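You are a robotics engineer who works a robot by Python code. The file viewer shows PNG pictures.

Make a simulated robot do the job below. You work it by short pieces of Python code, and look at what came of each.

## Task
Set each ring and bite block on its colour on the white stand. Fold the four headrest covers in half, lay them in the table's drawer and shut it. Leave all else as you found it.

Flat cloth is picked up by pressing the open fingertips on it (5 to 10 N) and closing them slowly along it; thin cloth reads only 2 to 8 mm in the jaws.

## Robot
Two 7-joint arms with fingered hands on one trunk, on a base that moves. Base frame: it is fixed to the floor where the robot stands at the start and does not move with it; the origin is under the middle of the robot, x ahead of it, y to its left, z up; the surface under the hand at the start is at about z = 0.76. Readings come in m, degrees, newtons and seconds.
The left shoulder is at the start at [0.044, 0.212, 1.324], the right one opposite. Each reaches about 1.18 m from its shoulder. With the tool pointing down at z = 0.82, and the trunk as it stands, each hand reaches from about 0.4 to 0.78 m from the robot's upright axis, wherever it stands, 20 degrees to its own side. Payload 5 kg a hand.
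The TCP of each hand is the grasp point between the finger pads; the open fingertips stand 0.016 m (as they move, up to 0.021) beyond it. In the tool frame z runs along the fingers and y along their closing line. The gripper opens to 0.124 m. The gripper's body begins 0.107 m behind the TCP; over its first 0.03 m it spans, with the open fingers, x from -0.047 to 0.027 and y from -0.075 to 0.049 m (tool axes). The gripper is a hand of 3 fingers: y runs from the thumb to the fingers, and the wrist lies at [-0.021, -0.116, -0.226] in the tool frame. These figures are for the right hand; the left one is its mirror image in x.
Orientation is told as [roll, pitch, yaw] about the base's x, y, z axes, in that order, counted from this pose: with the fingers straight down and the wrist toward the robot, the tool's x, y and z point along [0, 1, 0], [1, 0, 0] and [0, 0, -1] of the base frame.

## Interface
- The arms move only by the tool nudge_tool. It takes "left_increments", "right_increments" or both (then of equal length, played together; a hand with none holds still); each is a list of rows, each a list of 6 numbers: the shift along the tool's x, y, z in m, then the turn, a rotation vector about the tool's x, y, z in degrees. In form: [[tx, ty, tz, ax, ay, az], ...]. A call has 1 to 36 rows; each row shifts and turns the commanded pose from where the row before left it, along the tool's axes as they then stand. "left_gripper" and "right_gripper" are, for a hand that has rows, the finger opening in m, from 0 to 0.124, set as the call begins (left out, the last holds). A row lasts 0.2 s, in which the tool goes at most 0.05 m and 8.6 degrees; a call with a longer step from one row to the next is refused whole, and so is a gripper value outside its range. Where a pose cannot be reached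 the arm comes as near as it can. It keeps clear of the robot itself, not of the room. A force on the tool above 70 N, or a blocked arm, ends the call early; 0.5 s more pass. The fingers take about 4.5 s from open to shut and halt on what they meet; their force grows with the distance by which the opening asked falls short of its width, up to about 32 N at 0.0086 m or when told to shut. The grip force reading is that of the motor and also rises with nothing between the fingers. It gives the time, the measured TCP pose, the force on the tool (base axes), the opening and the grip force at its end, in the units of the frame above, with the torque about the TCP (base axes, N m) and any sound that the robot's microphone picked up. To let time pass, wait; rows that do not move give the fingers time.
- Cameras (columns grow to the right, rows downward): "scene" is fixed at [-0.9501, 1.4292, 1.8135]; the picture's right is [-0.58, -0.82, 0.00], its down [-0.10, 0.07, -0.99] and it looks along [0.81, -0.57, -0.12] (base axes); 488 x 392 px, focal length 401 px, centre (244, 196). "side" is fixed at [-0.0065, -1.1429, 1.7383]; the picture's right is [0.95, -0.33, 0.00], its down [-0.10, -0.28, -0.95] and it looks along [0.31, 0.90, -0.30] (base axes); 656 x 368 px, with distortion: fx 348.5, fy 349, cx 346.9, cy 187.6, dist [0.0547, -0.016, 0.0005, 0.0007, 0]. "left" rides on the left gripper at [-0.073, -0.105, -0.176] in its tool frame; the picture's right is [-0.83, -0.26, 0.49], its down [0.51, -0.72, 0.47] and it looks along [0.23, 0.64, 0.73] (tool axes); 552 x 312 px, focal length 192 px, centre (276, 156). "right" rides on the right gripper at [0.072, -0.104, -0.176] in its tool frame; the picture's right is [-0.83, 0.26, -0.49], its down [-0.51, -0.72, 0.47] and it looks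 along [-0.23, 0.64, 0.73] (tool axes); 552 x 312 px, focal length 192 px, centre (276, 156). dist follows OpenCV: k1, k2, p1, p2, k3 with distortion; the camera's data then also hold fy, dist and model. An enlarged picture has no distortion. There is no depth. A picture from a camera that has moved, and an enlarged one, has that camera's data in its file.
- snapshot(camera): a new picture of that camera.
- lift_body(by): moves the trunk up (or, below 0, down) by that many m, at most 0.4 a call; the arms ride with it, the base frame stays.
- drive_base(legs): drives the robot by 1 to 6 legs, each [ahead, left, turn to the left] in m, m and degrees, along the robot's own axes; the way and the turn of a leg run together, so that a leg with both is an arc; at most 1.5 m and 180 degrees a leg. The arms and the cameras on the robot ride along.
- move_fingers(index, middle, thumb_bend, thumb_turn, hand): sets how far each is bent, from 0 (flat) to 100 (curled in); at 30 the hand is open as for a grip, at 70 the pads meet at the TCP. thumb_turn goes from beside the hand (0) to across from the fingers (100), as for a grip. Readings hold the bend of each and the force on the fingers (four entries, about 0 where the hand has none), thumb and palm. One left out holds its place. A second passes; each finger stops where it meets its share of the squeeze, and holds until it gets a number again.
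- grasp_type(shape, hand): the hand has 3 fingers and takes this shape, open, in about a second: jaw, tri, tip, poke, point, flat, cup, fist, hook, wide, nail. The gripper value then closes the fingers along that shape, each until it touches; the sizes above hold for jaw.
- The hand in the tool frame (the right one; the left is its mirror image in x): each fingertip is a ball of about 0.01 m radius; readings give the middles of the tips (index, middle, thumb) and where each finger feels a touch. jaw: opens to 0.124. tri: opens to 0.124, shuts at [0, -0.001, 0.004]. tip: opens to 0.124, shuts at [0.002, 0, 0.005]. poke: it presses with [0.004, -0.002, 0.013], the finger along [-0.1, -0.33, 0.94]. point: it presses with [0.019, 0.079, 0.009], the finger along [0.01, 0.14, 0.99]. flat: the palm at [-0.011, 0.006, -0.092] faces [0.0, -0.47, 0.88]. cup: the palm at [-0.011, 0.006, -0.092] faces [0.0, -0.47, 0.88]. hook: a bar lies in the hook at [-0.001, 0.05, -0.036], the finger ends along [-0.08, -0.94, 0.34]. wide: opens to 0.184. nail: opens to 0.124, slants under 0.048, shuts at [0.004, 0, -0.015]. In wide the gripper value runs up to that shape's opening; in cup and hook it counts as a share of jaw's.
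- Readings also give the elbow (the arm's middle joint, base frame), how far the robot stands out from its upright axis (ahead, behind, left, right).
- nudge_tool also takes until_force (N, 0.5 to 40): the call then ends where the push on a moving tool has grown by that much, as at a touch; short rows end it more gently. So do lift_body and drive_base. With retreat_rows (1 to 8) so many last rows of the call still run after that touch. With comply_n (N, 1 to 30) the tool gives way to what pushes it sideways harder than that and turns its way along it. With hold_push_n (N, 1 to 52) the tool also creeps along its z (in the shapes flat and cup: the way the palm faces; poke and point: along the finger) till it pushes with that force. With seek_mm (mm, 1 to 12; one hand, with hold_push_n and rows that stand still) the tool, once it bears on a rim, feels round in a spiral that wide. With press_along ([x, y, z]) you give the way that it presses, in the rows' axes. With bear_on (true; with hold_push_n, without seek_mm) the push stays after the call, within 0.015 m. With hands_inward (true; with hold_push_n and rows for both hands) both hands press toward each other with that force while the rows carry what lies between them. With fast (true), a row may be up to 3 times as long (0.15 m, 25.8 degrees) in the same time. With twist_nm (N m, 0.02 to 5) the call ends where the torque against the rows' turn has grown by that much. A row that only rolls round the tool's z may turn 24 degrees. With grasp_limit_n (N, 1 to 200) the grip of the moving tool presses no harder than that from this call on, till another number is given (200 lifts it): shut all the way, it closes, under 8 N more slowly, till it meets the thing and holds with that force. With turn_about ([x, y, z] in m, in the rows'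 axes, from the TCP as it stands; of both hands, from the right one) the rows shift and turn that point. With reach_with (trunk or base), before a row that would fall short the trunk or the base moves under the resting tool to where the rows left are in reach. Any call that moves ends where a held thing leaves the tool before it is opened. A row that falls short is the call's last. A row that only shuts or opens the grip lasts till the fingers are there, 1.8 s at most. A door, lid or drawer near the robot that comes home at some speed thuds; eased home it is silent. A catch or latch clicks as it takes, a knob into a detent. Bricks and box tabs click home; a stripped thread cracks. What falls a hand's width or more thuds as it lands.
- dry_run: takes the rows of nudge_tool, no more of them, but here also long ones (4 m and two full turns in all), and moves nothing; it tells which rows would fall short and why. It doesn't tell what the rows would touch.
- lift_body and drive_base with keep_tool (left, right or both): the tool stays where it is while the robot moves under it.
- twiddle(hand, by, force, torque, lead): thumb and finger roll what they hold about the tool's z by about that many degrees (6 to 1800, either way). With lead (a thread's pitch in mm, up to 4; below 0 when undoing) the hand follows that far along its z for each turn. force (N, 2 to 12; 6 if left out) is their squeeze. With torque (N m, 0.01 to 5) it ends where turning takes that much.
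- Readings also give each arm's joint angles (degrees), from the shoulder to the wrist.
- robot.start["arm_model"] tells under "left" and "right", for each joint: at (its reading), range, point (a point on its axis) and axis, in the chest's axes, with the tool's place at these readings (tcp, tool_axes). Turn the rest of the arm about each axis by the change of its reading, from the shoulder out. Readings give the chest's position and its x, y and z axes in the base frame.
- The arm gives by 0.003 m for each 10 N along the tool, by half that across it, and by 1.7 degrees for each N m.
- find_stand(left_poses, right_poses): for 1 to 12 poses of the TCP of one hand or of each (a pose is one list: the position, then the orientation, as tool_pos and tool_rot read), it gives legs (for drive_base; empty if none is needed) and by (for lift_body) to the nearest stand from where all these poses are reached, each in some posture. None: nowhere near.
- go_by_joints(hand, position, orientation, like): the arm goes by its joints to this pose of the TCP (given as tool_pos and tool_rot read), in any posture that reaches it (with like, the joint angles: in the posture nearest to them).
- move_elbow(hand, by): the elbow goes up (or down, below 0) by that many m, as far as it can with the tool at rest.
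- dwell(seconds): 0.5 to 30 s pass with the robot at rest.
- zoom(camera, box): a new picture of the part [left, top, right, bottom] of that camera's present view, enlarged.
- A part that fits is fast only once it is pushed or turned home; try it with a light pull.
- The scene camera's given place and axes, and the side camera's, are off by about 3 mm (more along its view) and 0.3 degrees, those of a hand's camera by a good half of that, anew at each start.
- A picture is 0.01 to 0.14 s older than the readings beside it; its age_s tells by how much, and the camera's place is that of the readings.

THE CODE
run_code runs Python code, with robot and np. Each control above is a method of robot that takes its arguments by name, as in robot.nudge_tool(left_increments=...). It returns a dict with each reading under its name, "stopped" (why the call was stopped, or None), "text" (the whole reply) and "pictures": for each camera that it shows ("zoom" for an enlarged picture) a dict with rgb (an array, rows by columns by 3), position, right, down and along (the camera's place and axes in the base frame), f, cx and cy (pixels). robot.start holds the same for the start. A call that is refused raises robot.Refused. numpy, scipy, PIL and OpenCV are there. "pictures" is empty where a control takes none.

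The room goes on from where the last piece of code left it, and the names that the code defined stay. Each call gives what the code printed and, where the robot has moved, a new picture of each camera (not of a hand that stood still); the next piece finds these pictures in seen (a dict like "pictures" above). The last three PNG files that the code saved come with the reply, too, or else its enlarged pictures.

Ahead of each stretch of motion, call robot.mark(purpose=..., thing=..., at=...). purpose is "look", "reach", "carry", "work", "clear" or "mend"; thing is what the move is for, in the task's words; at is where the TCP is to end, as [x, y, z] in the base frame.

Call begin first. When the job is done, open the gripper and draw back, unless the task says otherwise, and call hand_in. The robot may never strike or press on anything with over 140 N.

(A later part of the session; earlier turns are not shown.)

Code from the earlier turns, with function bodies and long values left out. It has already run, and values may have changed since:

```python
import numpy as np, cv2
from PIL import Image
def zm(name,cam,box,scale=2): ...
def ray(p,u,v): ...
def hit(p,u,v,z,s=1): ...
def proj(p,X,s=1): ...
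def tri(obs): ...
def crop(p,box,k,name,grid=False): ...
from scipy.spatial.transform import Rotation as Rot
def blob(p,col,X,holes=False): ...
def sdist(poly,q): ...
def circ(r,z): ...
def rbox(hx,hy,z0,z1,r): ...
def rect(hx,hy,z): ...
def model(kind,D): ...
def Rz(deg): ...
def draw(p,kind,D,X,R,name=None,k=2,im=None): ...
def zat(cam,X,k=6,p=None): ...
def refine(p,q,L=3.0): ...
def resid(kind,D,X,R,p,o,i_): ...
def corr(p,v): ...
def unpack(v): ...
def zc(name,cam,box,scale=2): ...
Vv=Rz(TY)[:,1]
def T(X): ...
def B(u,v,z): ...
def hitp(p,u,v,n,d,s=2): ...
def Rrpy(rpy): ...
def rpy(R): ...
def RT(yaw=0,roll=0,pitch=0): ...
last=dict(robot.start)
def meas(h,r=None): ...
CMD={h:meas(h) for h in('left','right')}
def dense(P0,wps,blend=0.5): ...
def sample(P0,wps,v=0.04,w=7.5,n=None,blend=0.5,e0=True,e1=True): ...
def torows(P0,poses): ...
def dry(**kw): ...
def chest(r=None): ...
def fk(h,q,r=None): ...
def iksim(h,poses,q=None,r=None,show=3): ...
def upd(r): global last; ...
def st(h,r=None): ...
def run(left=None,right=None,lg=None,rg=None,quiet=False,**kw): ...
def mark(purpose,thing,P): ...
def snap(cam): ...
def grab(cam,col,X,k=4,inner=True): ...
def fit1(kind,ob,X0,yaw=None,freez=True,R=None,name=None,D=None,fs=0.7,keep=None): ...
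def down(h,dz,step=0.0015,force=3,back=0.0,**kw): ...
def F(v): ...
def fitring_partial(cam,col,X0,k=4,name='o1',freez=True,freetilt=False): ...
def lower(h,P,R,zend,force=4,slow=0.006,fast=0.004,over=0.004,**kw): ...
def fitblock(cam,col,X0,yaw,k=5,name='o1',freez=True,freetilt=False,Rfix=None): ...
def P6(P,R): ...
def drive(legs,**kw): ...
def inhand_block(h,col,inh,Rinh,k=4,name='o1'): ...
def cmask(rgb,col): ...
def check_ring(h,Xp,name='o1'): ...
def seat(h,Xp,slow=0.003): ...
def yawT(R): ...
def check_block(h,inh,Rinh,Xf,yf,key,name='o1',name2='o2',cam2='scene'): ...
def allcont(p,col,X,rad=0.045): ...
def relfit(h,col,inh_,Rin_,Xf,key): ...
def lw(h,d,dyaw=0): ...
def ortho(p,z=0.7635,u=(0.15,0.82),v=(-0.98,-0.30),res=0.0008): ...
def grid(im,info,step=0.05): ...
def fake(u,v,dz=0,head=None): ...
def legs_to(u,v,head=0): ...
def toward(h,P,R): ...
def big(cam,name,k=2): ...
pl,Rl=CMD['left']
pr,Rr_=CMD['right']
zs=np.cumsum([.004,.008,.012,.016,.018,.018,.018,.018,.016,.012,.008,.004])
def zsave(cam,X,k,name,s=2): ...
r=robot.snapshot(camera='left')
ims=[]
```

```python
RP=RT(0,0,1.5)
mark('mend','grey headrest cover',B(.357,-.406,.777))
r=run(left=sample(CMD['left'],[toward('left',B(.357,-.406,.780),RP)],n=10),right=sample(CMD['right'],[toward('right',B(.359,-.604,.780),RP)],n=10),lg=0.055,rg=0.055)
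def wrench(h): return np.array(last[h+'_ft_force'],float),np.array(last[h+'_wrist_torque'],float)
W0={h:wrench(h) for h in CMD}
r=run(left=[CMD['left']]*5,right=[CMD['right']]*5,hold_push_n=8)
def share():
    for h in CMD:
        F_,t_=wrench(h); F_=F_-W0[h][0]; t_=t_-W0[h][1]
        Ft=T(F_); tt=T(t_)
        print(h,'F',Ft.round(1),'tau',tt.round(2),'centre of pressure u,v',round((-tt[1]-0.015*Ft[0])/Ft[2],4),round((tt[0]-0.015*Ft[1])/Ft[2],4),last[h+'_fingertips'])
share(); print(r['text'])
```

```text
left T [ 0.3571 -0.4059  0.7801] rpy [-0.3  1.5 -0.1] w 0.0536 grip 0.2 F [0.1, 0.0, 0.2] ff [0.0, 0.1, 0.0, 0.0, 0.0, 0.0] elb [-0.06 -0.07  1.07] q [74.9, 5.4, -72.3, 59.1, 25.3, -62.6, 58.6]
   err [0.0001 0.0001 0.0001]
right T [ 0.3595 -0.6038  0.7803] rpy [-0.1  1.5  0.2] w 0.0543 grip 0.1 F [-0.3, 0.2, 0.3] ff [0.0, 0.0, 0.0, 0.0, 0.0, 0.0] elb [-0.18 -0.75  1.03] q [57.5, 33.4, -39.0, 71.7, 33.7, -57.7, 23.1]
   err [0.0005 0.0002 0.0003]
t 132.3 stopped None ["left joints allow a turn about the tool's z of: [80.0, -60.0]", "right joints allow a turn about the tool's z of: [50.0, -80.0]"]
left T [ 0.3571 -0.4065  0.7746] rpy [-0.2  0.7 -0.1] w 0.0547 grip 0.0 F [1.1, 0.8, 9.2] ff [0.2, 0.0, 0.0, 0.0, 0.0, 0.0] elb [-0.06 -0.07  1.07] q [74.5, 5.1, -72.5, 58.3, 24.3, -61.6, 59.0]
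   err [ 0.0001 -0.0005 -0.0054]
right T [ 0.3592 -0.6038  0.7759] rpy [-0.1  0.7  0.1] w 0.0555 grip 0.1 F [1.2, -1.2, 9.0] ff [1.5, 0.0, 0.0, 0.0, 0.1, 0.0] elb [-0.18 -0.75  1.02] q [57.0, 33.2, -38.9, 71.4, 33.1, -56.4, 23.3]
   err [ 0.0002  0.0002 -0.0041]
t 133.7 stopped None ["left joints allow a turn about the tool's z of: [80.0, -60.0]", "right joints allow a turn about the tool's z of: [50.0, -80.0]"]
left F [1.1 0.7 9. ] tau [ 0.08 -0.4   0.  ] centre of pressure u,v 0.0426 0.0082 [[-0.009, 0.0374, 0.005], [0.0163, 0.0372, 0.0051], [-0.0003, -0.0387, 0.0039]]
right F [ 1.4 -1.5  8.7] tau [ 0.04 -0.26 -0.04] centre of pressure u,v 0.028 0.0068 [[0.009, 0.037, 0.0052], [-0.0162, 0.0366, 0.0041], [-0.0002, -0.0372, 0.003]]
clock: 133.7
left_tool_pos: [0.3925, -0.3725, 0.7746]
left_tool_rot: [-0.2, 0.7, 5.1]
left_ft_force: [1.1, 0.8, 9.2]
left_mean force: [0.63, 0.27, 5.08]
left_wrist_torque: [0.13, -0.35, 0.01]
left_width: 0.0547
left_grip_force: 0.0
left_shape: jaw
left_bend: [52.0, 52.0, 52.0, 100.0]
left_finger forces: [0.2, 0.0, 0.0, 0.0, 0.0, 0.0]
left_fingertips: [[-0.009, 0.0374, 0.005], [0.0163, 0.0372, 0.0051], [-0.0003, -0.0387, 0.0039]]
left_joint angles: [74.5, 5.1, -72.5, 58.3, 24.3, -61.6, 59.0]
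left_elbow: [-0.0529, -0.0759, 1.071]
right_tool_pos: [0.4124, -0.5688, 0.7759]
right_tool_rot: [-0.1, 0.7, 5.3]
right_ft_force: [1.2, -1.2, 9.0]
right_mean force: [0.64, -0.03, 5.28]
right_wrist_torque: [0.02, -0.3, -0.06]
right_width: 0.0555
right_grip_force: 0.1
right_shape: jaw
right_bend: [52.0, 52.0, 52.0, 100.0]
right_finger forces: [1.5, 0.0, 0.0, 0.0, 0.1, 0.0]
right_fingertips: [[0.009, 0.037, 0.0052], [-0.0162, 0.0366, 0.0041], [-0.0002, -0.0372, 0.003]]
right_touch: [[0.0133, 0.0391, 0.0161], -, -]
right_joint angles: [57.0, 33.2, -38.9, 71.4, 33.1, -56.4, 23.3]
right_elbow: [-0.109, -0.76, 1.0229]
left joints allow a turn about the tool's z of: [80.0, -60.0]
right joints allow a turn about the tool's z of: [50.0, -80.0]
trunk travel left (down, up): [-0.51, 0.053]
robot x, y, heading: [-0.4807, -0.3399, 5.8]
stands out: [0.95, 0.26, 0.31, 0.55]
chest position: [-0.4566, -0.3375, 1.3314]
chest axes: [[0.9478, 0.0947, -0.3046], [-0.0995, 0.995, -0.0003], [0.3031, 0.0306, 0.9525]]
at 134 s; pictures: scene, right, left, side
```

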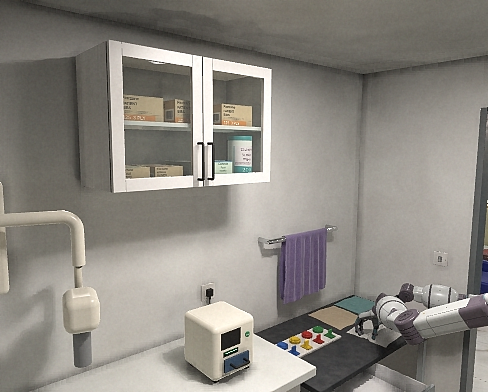

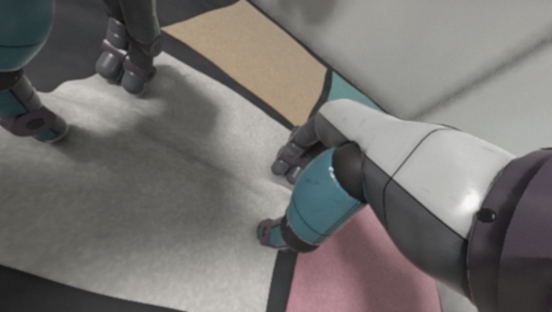

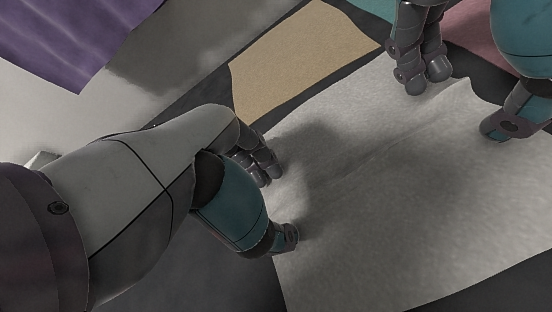

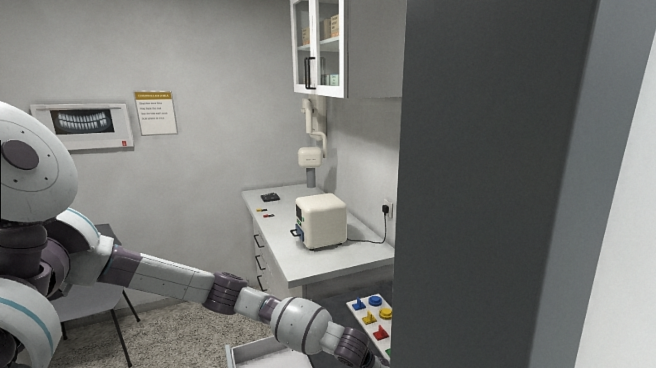

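```python
def pitched(h,d,n=5):
    p,R=CMD[h]; Q=Rot.from_rotvec(np.radians(d)*Vv).as_matrix()@R
    return [(p,Q)]*n
r=run(left=pitched('left',-1.5),right=pitched('right',-1.3),hold_push_n=8)
share()
```

```text
left T [ 0.3564 -0.4066  0.7742] rpy [-0.1 -0.2 -0. ] w 0.0547 grip 0.1 F [0.4, -0.6, 7.5] ff [0.1, 0.0, 0.1, 0.0, 0.1, 0.1] elb [-0.06 -0.07  1.07] q [74.2, 5.4, -72.7, 59.2, 22.9, -61.6, 60.0]
   err [-0.0007 -0.     -0.0004]
right T [ 0.3587 -0.6037  0.776 ] rpy [0.  0.2 0. ] w 0.0543 grip 0.0 F [1.3, 0.3, 8.3] ff [0.0, 0.0, 0.0, 0.1, 0.1, 0.0] elb [-0.18 -0.75  1.02] q [56.7, 33.4, -38.8, 71.9, 32.7, -56.1, 23.7]
   err [-0.0005  0.0001  0.0001]
t 135.2 stopped None ["left joints allow a turn about the tool's z of: [80.0, -60.0]", "right joints allow a turn about the tool's z of: [50.0, -80.0]"]
left F [ 0.2 -0.6  7.3] tau [0.03 0.09 0.05] centre of pressure u,v -0.0125 0.0051 [[-0.0088, 0.0367, 0.005], [0.0144, 0.0367, 0.0042], [0.0001, -0.0376, 0.0038]]
right F [ 1.6 -0.   8. ] tau [-0.02  0.35  0.01] centre of pressure u,v -0.0471 -0.0022 [[0.0088, 0.0373, 0.0047], [-0.0158, 0.0364, 0.0041], [0.0002, -0.0386, 0.004]]
at 135 s; pictures: scene, side
```

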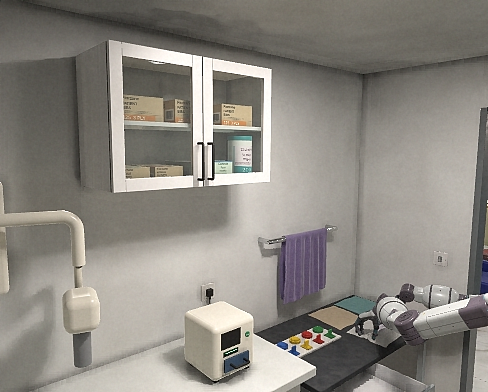

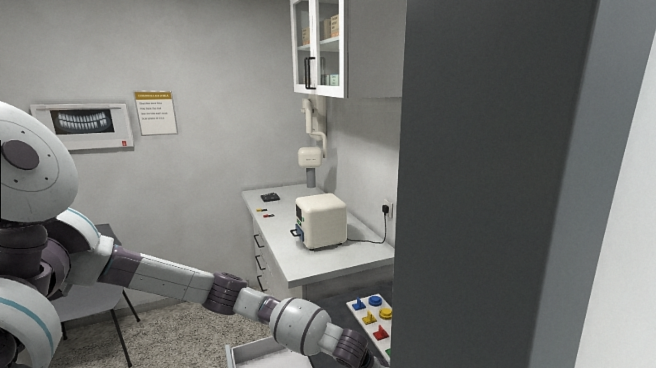

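```python
r=run(left=pitched('left',0.25,10),right=pitched('right',0.7,10),hold_push_n=8,lg=0.0,rg=0.0,grasp_limit_n=200)
share()
zsave('left',B(.355,-.60,.775),3,'o1'); zsave('right',B(.355,-.405,.775),2.5,'o2')
ims=[]
for h in('left','right'):
    im,info=ortho(snap(h),z=0.7635-(0.0025 if h=='left' else 0.0012),u=(0.18,0.52),v=(-0.68,-0.33),res=0.0006); ims.append(grid(im,info))
Image.fromarray(np.hstack(ims)).save('o3.png')
```

```text
left T [ 0.3566 -0.4064  0.7722] rpy [ 0.  -0.1 -0.1] w 0.0137 grip 32.3 F [2.7, 0.1, 8.2] ff [0.1, 0.1, 0.0, 0.0, 0.1, 0.1] elb [-0.06 -0.07  1.07] q [74.1, 5.2, -72.7, 58.6, 22.9, -61.4, 59.7]
   err [ 0.0002  0.0002 -0.002 ]
right T [ 0.3575 -0.6032  0.7765] rpy [0. 1. 0.] w 0.0255 grip 0.1 F [-4.1, -0.1, 10.7] ff [0.0, 0.0, 0.0, 0.0, 8.9, 0.0] elb [-0.18 -0.75  1.02] q [57.0, 33.2, -38.9, 71.5, 33.3, -56.9, 23.3]
   err [-0.0012  0.0005  0.0005]
t 137.7 stopped None ["left joints allow a turn about the tool's z of: [80.0, -50.0]", "right joints allow a turn about the tool's z of: [50.0, -80.0]"]
left F [ 2.6 -0.1  8. ] tau [ 0.07 -0.15 -0.06] centre of pressure u,v 0.0135 0.0086 [[-0.0077, 0.0148, 0.0033], [0.0169, 0.012, 0.0038], [-0.0021, -0.0064, -0.0011]]
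right F [-3.8  0.  10.4] tau [0.08 0.2  0.03] centre of pressure u,v -0.0141 0.0075 [[0.0083, 0.0359, 0.0046], [-0.0153, 0.0291, 0.005], [0.0, -0.018, 0.0042]]
at 139 s; pictures: scene, right, left, side, o1.png, o2.png, o3.png
```

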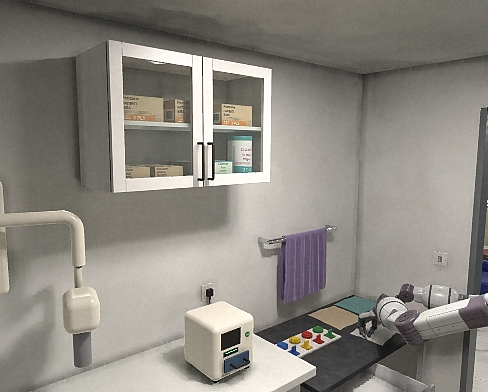

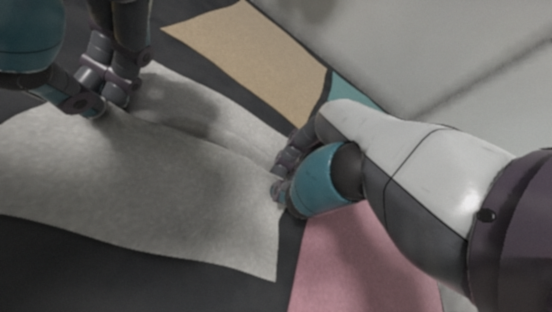

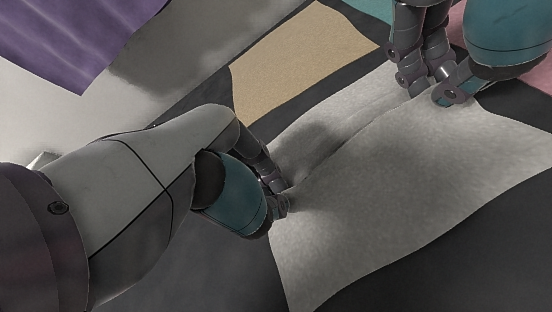

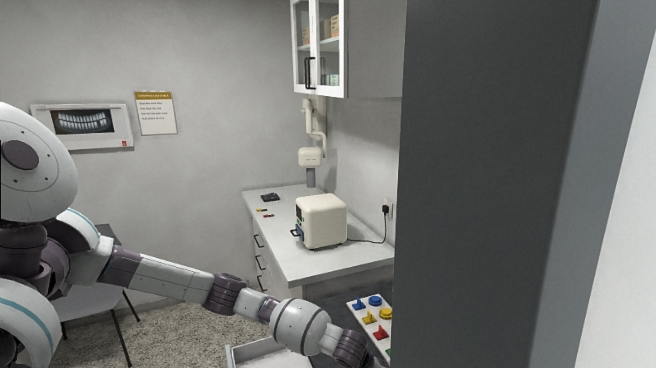

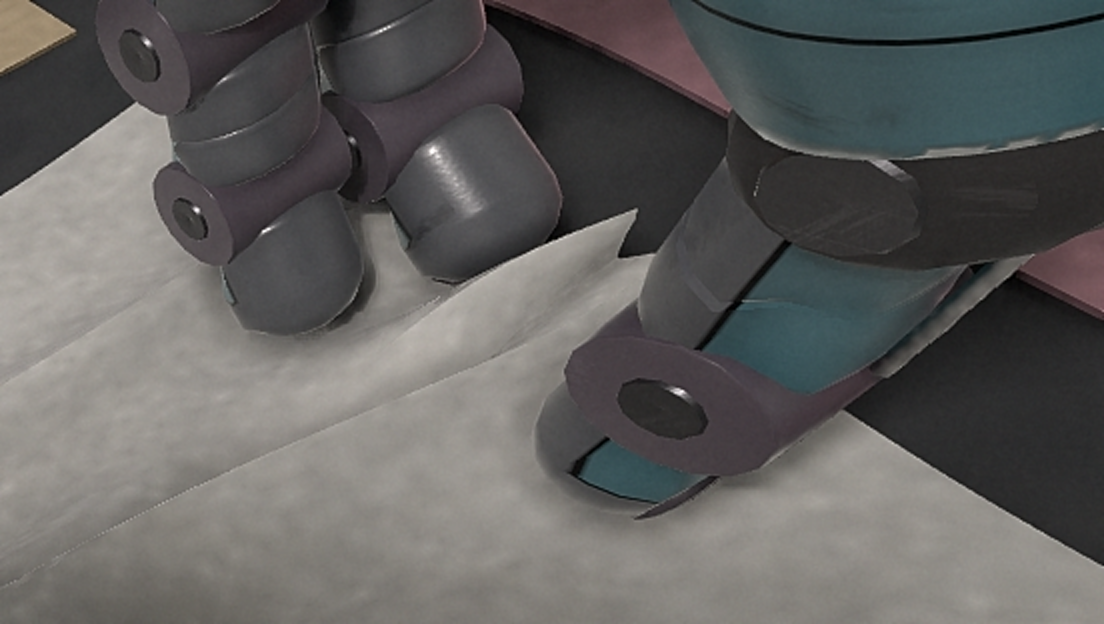

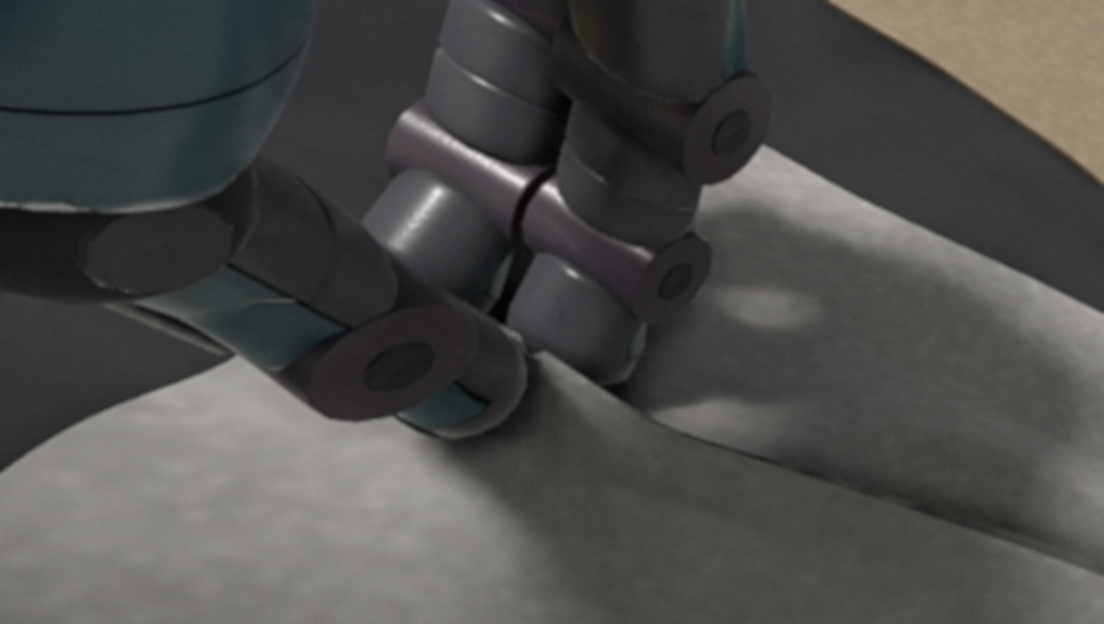

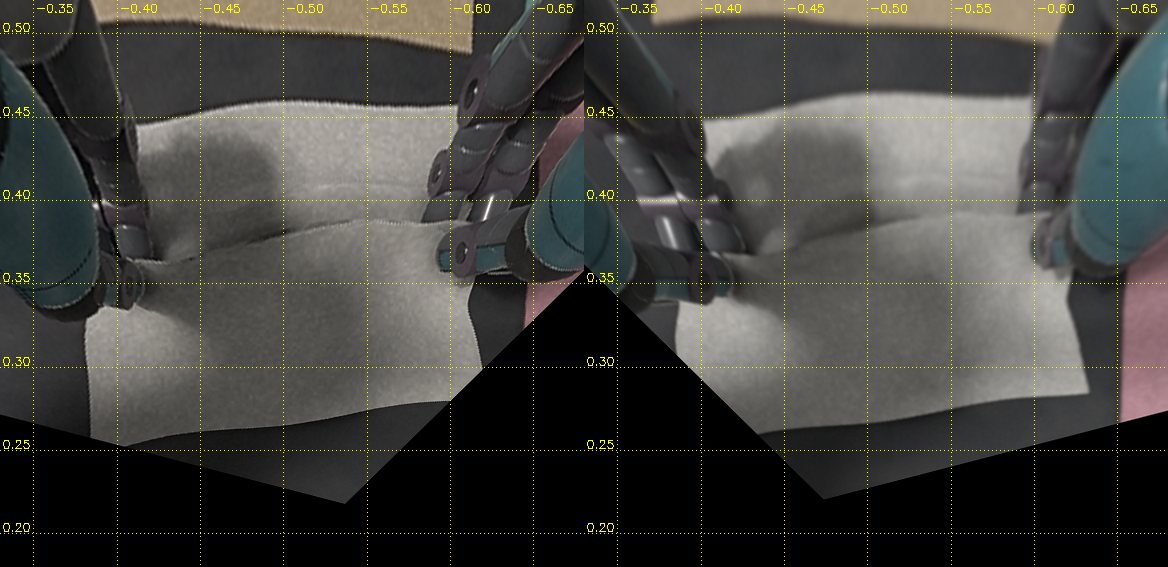

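```python
r=run(right=[CMD['right']]*8,hold_push_n=4,rg=0.0)
share()
zsave('left',B(.355,-.60,.775),3,'o1'); zsave('right',B(.355,-.405,.775),2.5,'o2'); zsave('scene',B(.355,-.45,.785),6,'o3')
```

```text
right T [ 0.359  -0.6034  0.7749] rpy [-0.1  0.7  0.1] w 0.0141 grip 32.3 F [-0.9, 0.9, 5.3] ff [0.1, 0.0, 0.1, 0.0, 0.1, 0.1] elb [-0.18 -0.75  1.02] q [57.0, 33.1, -38.8, 71.4, 32.9, -56.5, 23.4]
   err [ 0.0015 -0.0002 -0.0016]
t 140.7 stopped None ["right joints allow a turn about the tool's z of: [50.0, -80.0]"]
left F [-1.6 -2.1 10.2] tau [-0.05 -0.14 -0.09] centre of pressure u,v 0.0157 -0.0021 [[-0.007, 0.0138, 0.0034], [0.0148, 0.0101, 0.0046], [-0.001, -0.0067, 0.0004]]
right F [-0.5  0.8  5. ] tau [ 0.   -0.07  0.04] centre of pressure u,v 0.0157 -0.0015 [[0.0076, 0.0283, 0.004], [-0.0164, 0.0225, 0.0046], [0.0003, 0.006, -0.0012]]
at 141 s; pictures: scene, side, o1.png, o2.png, o3.png
```

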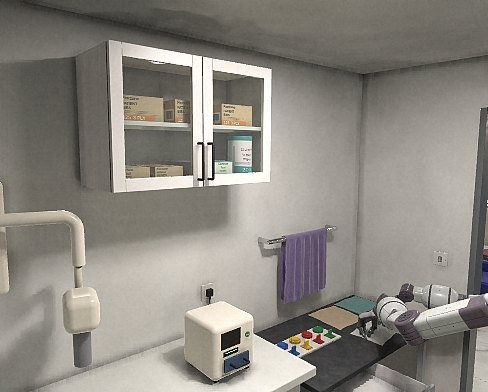

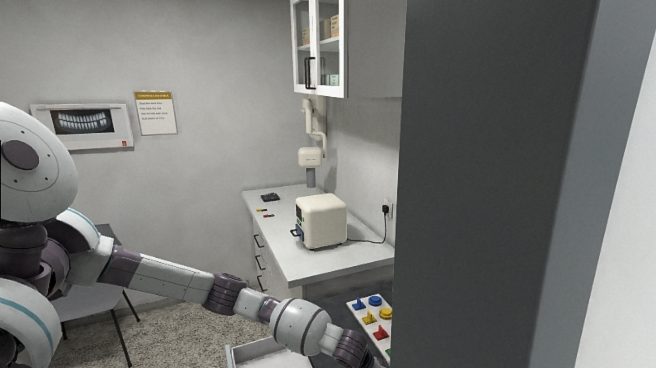

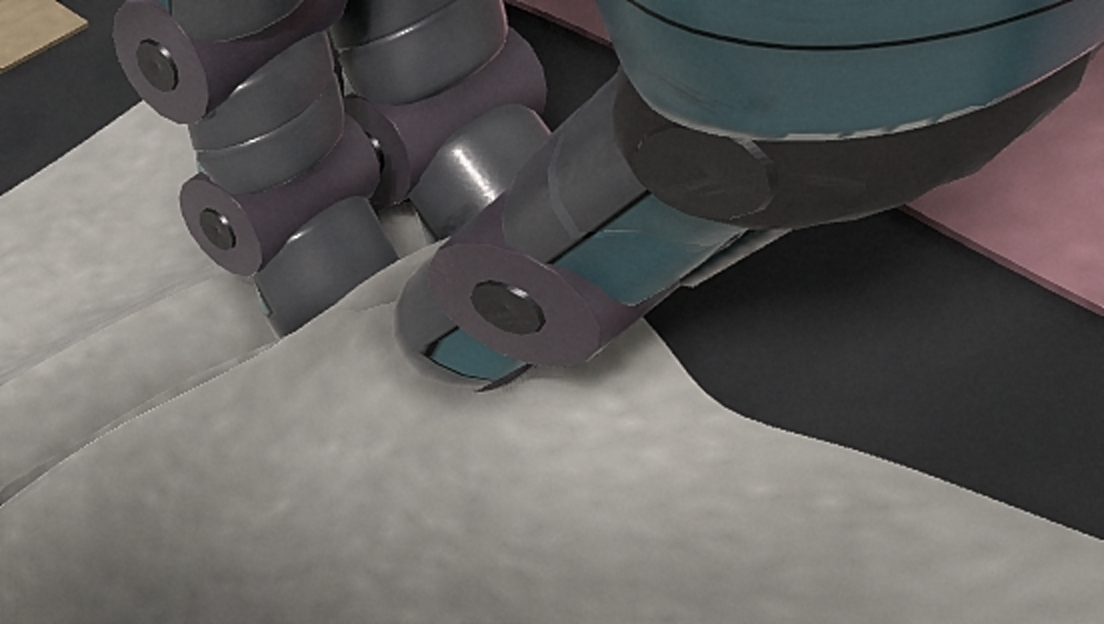

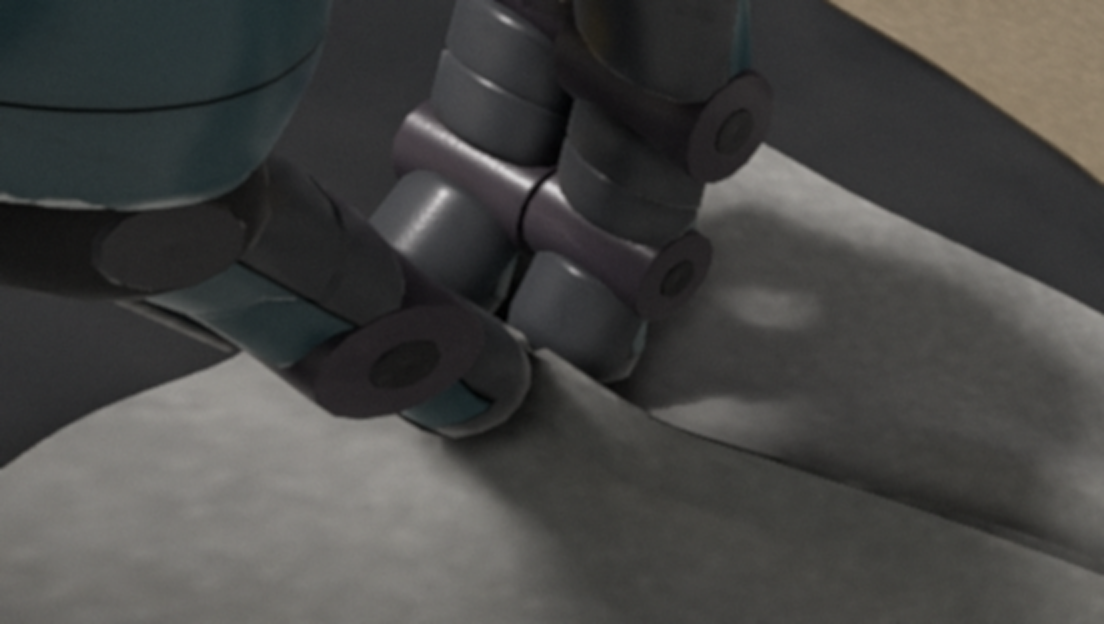

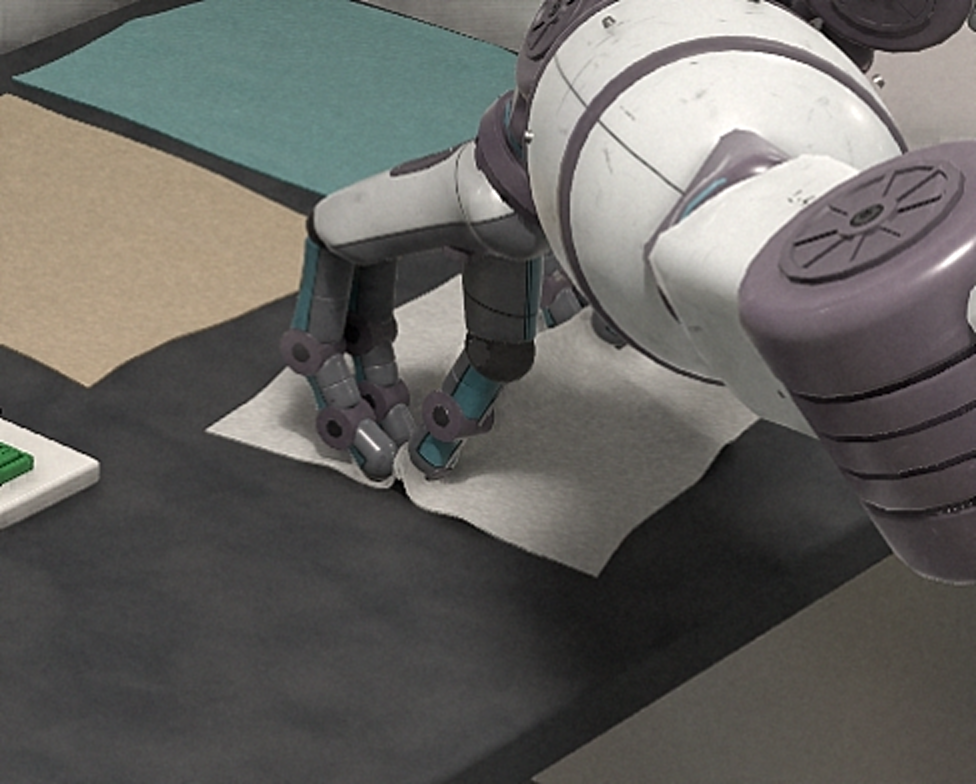

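```python
pl,Rl=CMD['left']; pr,Rr_=CMD['right']
mark('work','grey headrest cover',pl+[0,0,.15])
zs=np.cumsum([.003,.005,.007,.009,.012,.015,.017,.018,.018,.018,.014,.009,.005])
r=run(left=[(pl+[0,0,z],Rl) for z in zs],right=[(pr+B(-.008*z/zs[-1],0,z-.002*z/zs[-1]),Rr_) for z in zs])
print(last['left_fingertips'],last['right_fingertips'])
big('left','o1'); big('right','o2'); zsave('scene',B(.355,-.48,.86),5,'o3')
```

```text
left T [ 0.3576 -0.4057  0.916 ] rpy [-0.1  0.2 -0. ] w 0.0027 grip 31.8 F [-0.2, -0.3, -0.4] ff [0.0, 0.0, 0.0, 0.1, 0.0, 0.0] elb [-0.04 -0.04  1.12] q [80.3, 8.6, -68.1, 70.9, 28.1, -74.8, 57.5]
   err [ 0.001   0.0007 -0.0062]
right T [ 0.3516 -0.6042  0.9195] rpy [-0.1  1.  -0. ] w 0.0129 grip 31.7 F [-0.5, 0.1, 0.0] ff [0.0, 0.1, 0.0, 0.0, 0.1, 0.1] elb [-0.17 -0.78  1.07] q [62.0, 37.8, -36.3, 83.6, 37.0, -70.8, 25.4]
   err [ 0.0006 -0.0007 -0.0034]
t 143.8 stopped None ["left joints allow a turn about the tool's z of: [100.0, -80.0]", "right joints allow a turn about the tool's z of: [50.0, -110.0]"]
[[-0.0101, 0.0142, 0.0049], [0.016, 0.0052, 0.0025], [-0.005, -0.0056, 0.0008]] [[0.0091, 0.0271, 0.0037], [-0.0159, 0.0206, 0.0043], [0.0014, 0.0079, -0.0008]]
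at 145 s; pictures: scene, right, left, side, o1.png, o2.png, o3.png
```

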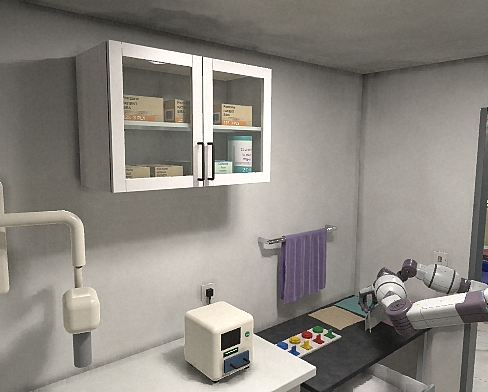

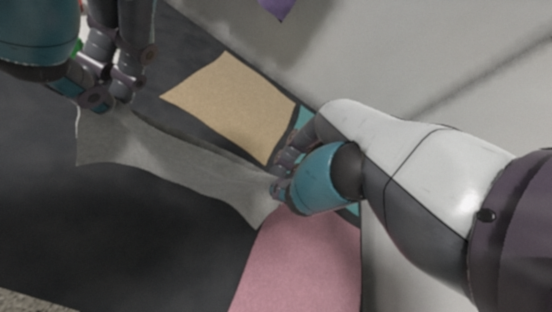

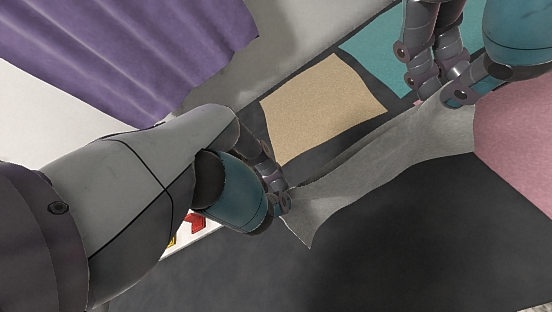

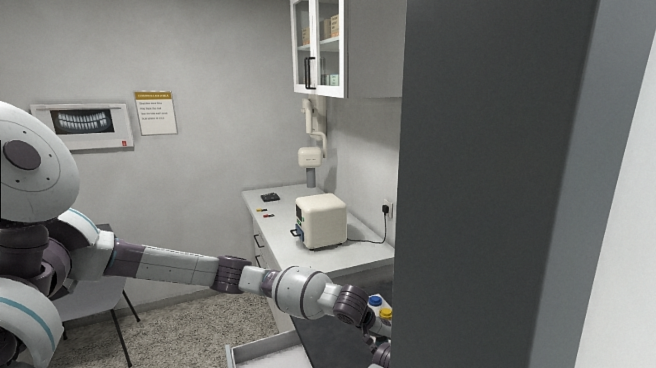

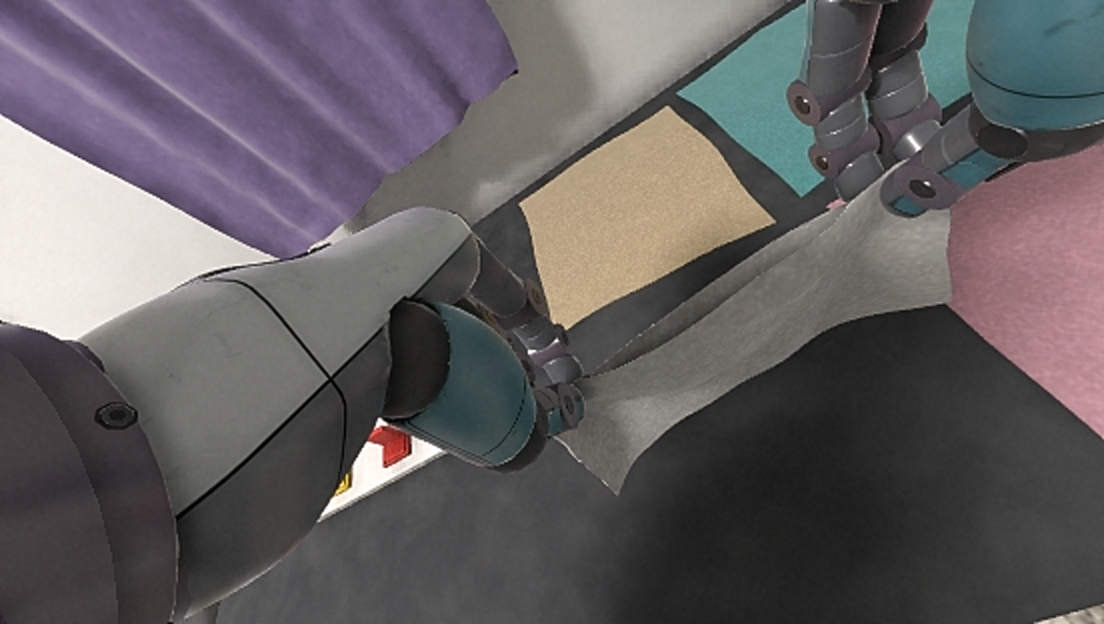

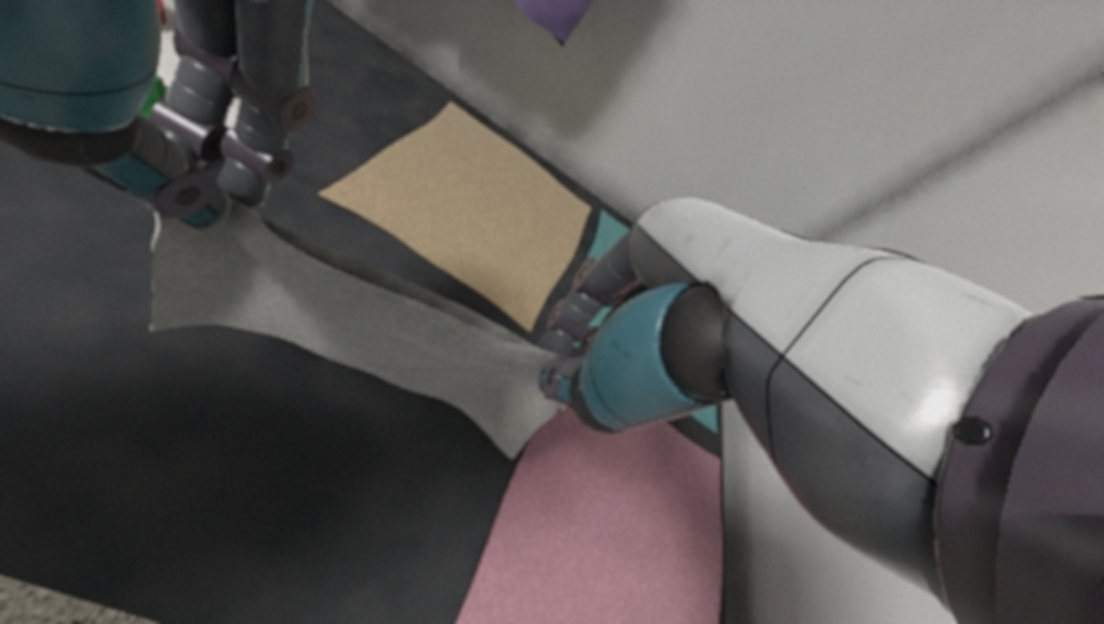

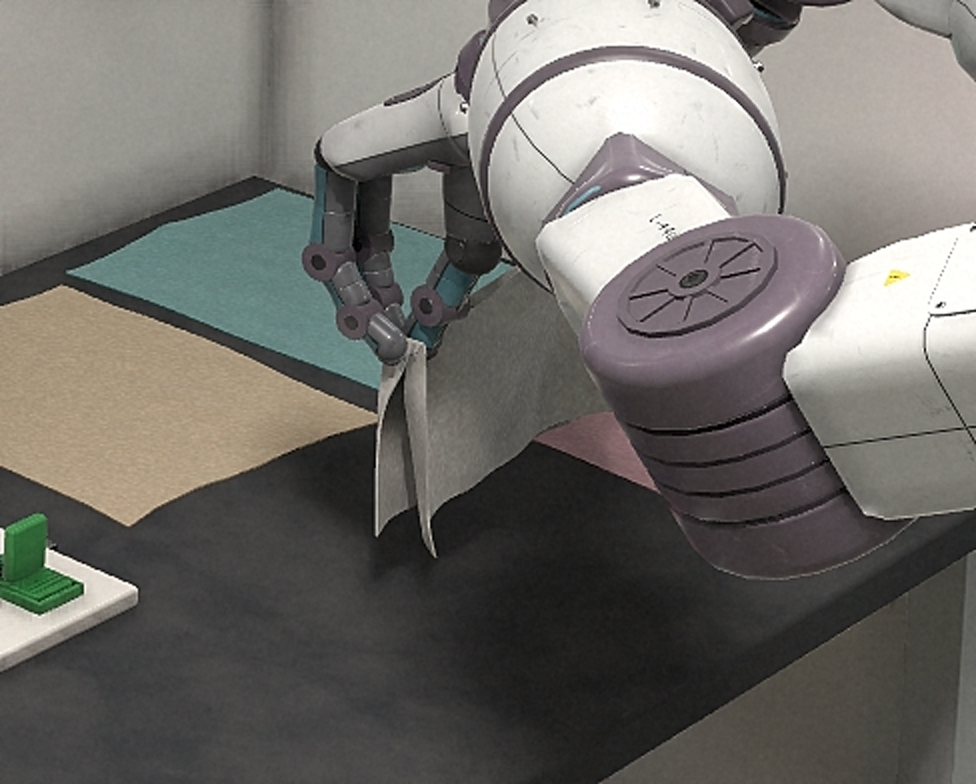

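```python
def pair(wps,sep,du=0.0,dz=0.0,RL=None,RR=None,v=0.035,**kw):
    # wps: (u,v,z[,pitch]) of the middle between the hands; both hands share one timing
    mid0=((CMD['left'][0]+CMD['right'][0])/2,np.eye(3))
    W=[(B(*w[:3]),Rot.from_rotvec(np.radians(w[3] if len(w)>3 else 0)*Vv).as_matrix()) for w in wps]
    ms=sample(mid0,W,v=v,**kw); n=len(ms)
    half0=(CMD['left'][0]-CMD['right'][0])/2; half1=B(du,sep,dz)/2
    out={}
    for h,sg,R1 in(('left',1,RL),('right',-1,RR)):
        R1=RT() if R1 is None else R1; Ra=CMD[h][1]; rv=Rot.from_matrix(R1@Ra.T).as_rotvec(); ps=[]
        for k,(m,Q) in enumerate(ms):
            t=min(1,(k+1)/(0.5*n)); t=t*t*(3-2*t)
            ps.append((m+sg*(half0+(half1-half0)*t),Q@Rot.from_rotvec(t*rv).as_matrix()@Ra))
        out[h]=ps
    return out
VD=-0.094
P1=pair([(.29,VD,.915),(.20,VD,.865),(.125,VD,.80),(.105,VD,.745),(.075,VD,.70),(.028,VD,.672)],0.202,du=0.013,v=0.032)
print(len(P1['left']),dry(**P1)['text'])
iksim('left',P1['left'],show=6); iksim('right',P1['right'],show=6)
```

```text
26 every row is in reach
left fingertips at the last pose, as now bent (base frame): [[0.049, 0.002, 0.667], [0.033, 0.025, 0.671], [0.029, 0.005, 0.671]]
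right fingertips at the last pose, as now bent (base frame): [[0.065, -0.18, 0.666], [0.062, -0.206, 0.666], [0.047, -0.189, 0.671]]
0 tcp [ 0.36 -0.39  0.92] elb [-0.04 -0.03  1.11] wr [ 0.24 -0.37  1.14] [ 80.  10. -68.  72.  28. -75.  57.] 0.0
6 tcp [ 0.33 -0.21  0.92] elb [-0.09  0.13  1.11] wr [ 0.21 -0.19  1.14] [ 76.  30. -65.  88.  33. -73.  53.] 0.0
12 tcp [ 0.3  -0.02  0.91] elb [-0.18  0.25  1.14] wr [ 0.18 -0.    1.14] [ 72.  48. -61.  94.  42. -64.  44.] 0.0
18 tcp [0.15 0.01 0.82] elb [-0.29  0.32  1.13] wr [0.03 0.03 1.04] [ 56.  60. -62. 110.  31. -57.  57.] 0.0
24 tcp [0.04 0.01 0.68] elb [-0.35  0.32  1.09] wr [-0.07  0.03  0.9 ] [ 41.  60. -65. 110.  11. -49.  70.] 0.0
25 tcp [0.03 0.01 0.67] elb [-0.36  0.32  1.09] wr [-0.08  0.03  0.9 ] [ 40.  61. -65. 110.  10. -49.  71.] 0.0
0 tcp [ 0.35 -0.59  0.92] elb [-0.17 -0.78  1.06] wr [ 0.24 -0.61  1.15] [ 62.  37. -37.  85.  36. -72.  27.] 0.0
6 tcp [ 0.32 -0.41  0.92] elb [-0.13 -0.69  1.03] wr [ 0.2  -0.43  1.14] [ 62.  26. -43.  91.  25. -80.  40.] 0.0
12 tcp [ 0.29 -0.22  0.91] elb [-0.1  -0.57  1.01] wr [ 0.17 -0.25  1.14] [ 64.  12. -50.  89.  14. -86.  49.] 0.0
18 tcp [ 0.14 -0.2   0.82] elb [-0.19 -0.59  0.94] wr [ 0.02 -0.22  1.04] [ 51.  14. -58. 103.   4. -89.  59.] 0.0
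24 tcp [ 0.03 -0.2   0.68] elb [-0.28 -0.62  0.9 ] wr [-0.09 -0.22  0.9 ] [ 39.  17. -65. 102.  -7. -80.  68.] 0.0
25 tcp [ 0.02 -0.19  0.67] elb [-0.28 -0.62  0.89] wr [-0.09 -0.22  0.9 ] [ 38.  17. -65. 102.  -8. -80.  68.] 0.0
at 145 s; pictures: scene, side
```

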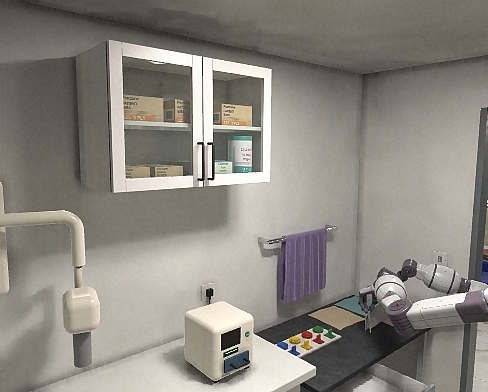

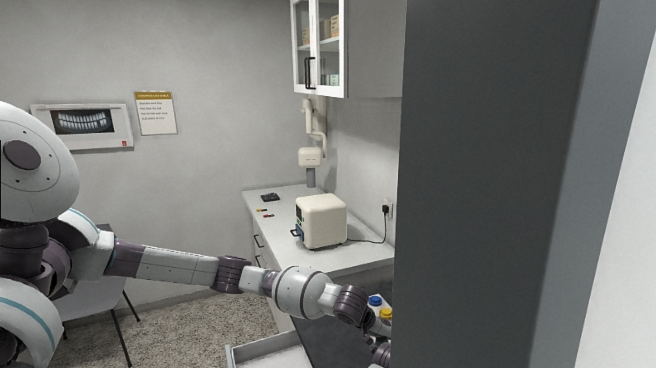

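```python
mark('carry','grey headrest cover',B(.035,VD+.101,.67))
P1=pair([(.29,VD,.915),(.20,VD,.865),(.13,VD,.805),(.112,VD,.765)],0.202,du=0.013,v=0.032)
r=run(**P1)
big('left','o1'); zc('o2','side',[210,290,350,368],2); zc('o3','scene',[335,320,425,392],2)
```

```text
left T [0.1177 0.0067 0.7651] rpy [-0.1  0.1 -0.2] w 0.0015 grip 31.7 F [0.1, -0.6, 0.0] ff [0.1, 0.0, 0.1, 0.0, 0.0, 0.1] elb [-0.31  0.32  1.12] q [52.2, 60.5, -64.7, 110.0, 24.6, -53.7, 61.5]
   err [-0.0008 -0.0003  0.0001]
right T [ 0.1056 -0.195   0.7633] rpy [ 0.   0.  -0.1] w 0.0129 grip 32.2 F [0.3, 0.9, 0.1] ff [0.0, 0.1, 0.0, 0.1, 0.1, 0.0] elb [-0.22 -0.6   0.92] q [46.5, 15.3, -60.1, 102.1, 0.2, -85.2, 61.7]
   err [ 0.0001  0.     -0.0017]
t 150.2 stopped None ["left joints allow a turn about the tool's z of: [220.0, -120.0]", "right joints allow a turn about the tool's z of: [50.0, -240.0]"]
at 152 s; pictures: scene, right, left, side, o1.png, o2.png, o3.png
```

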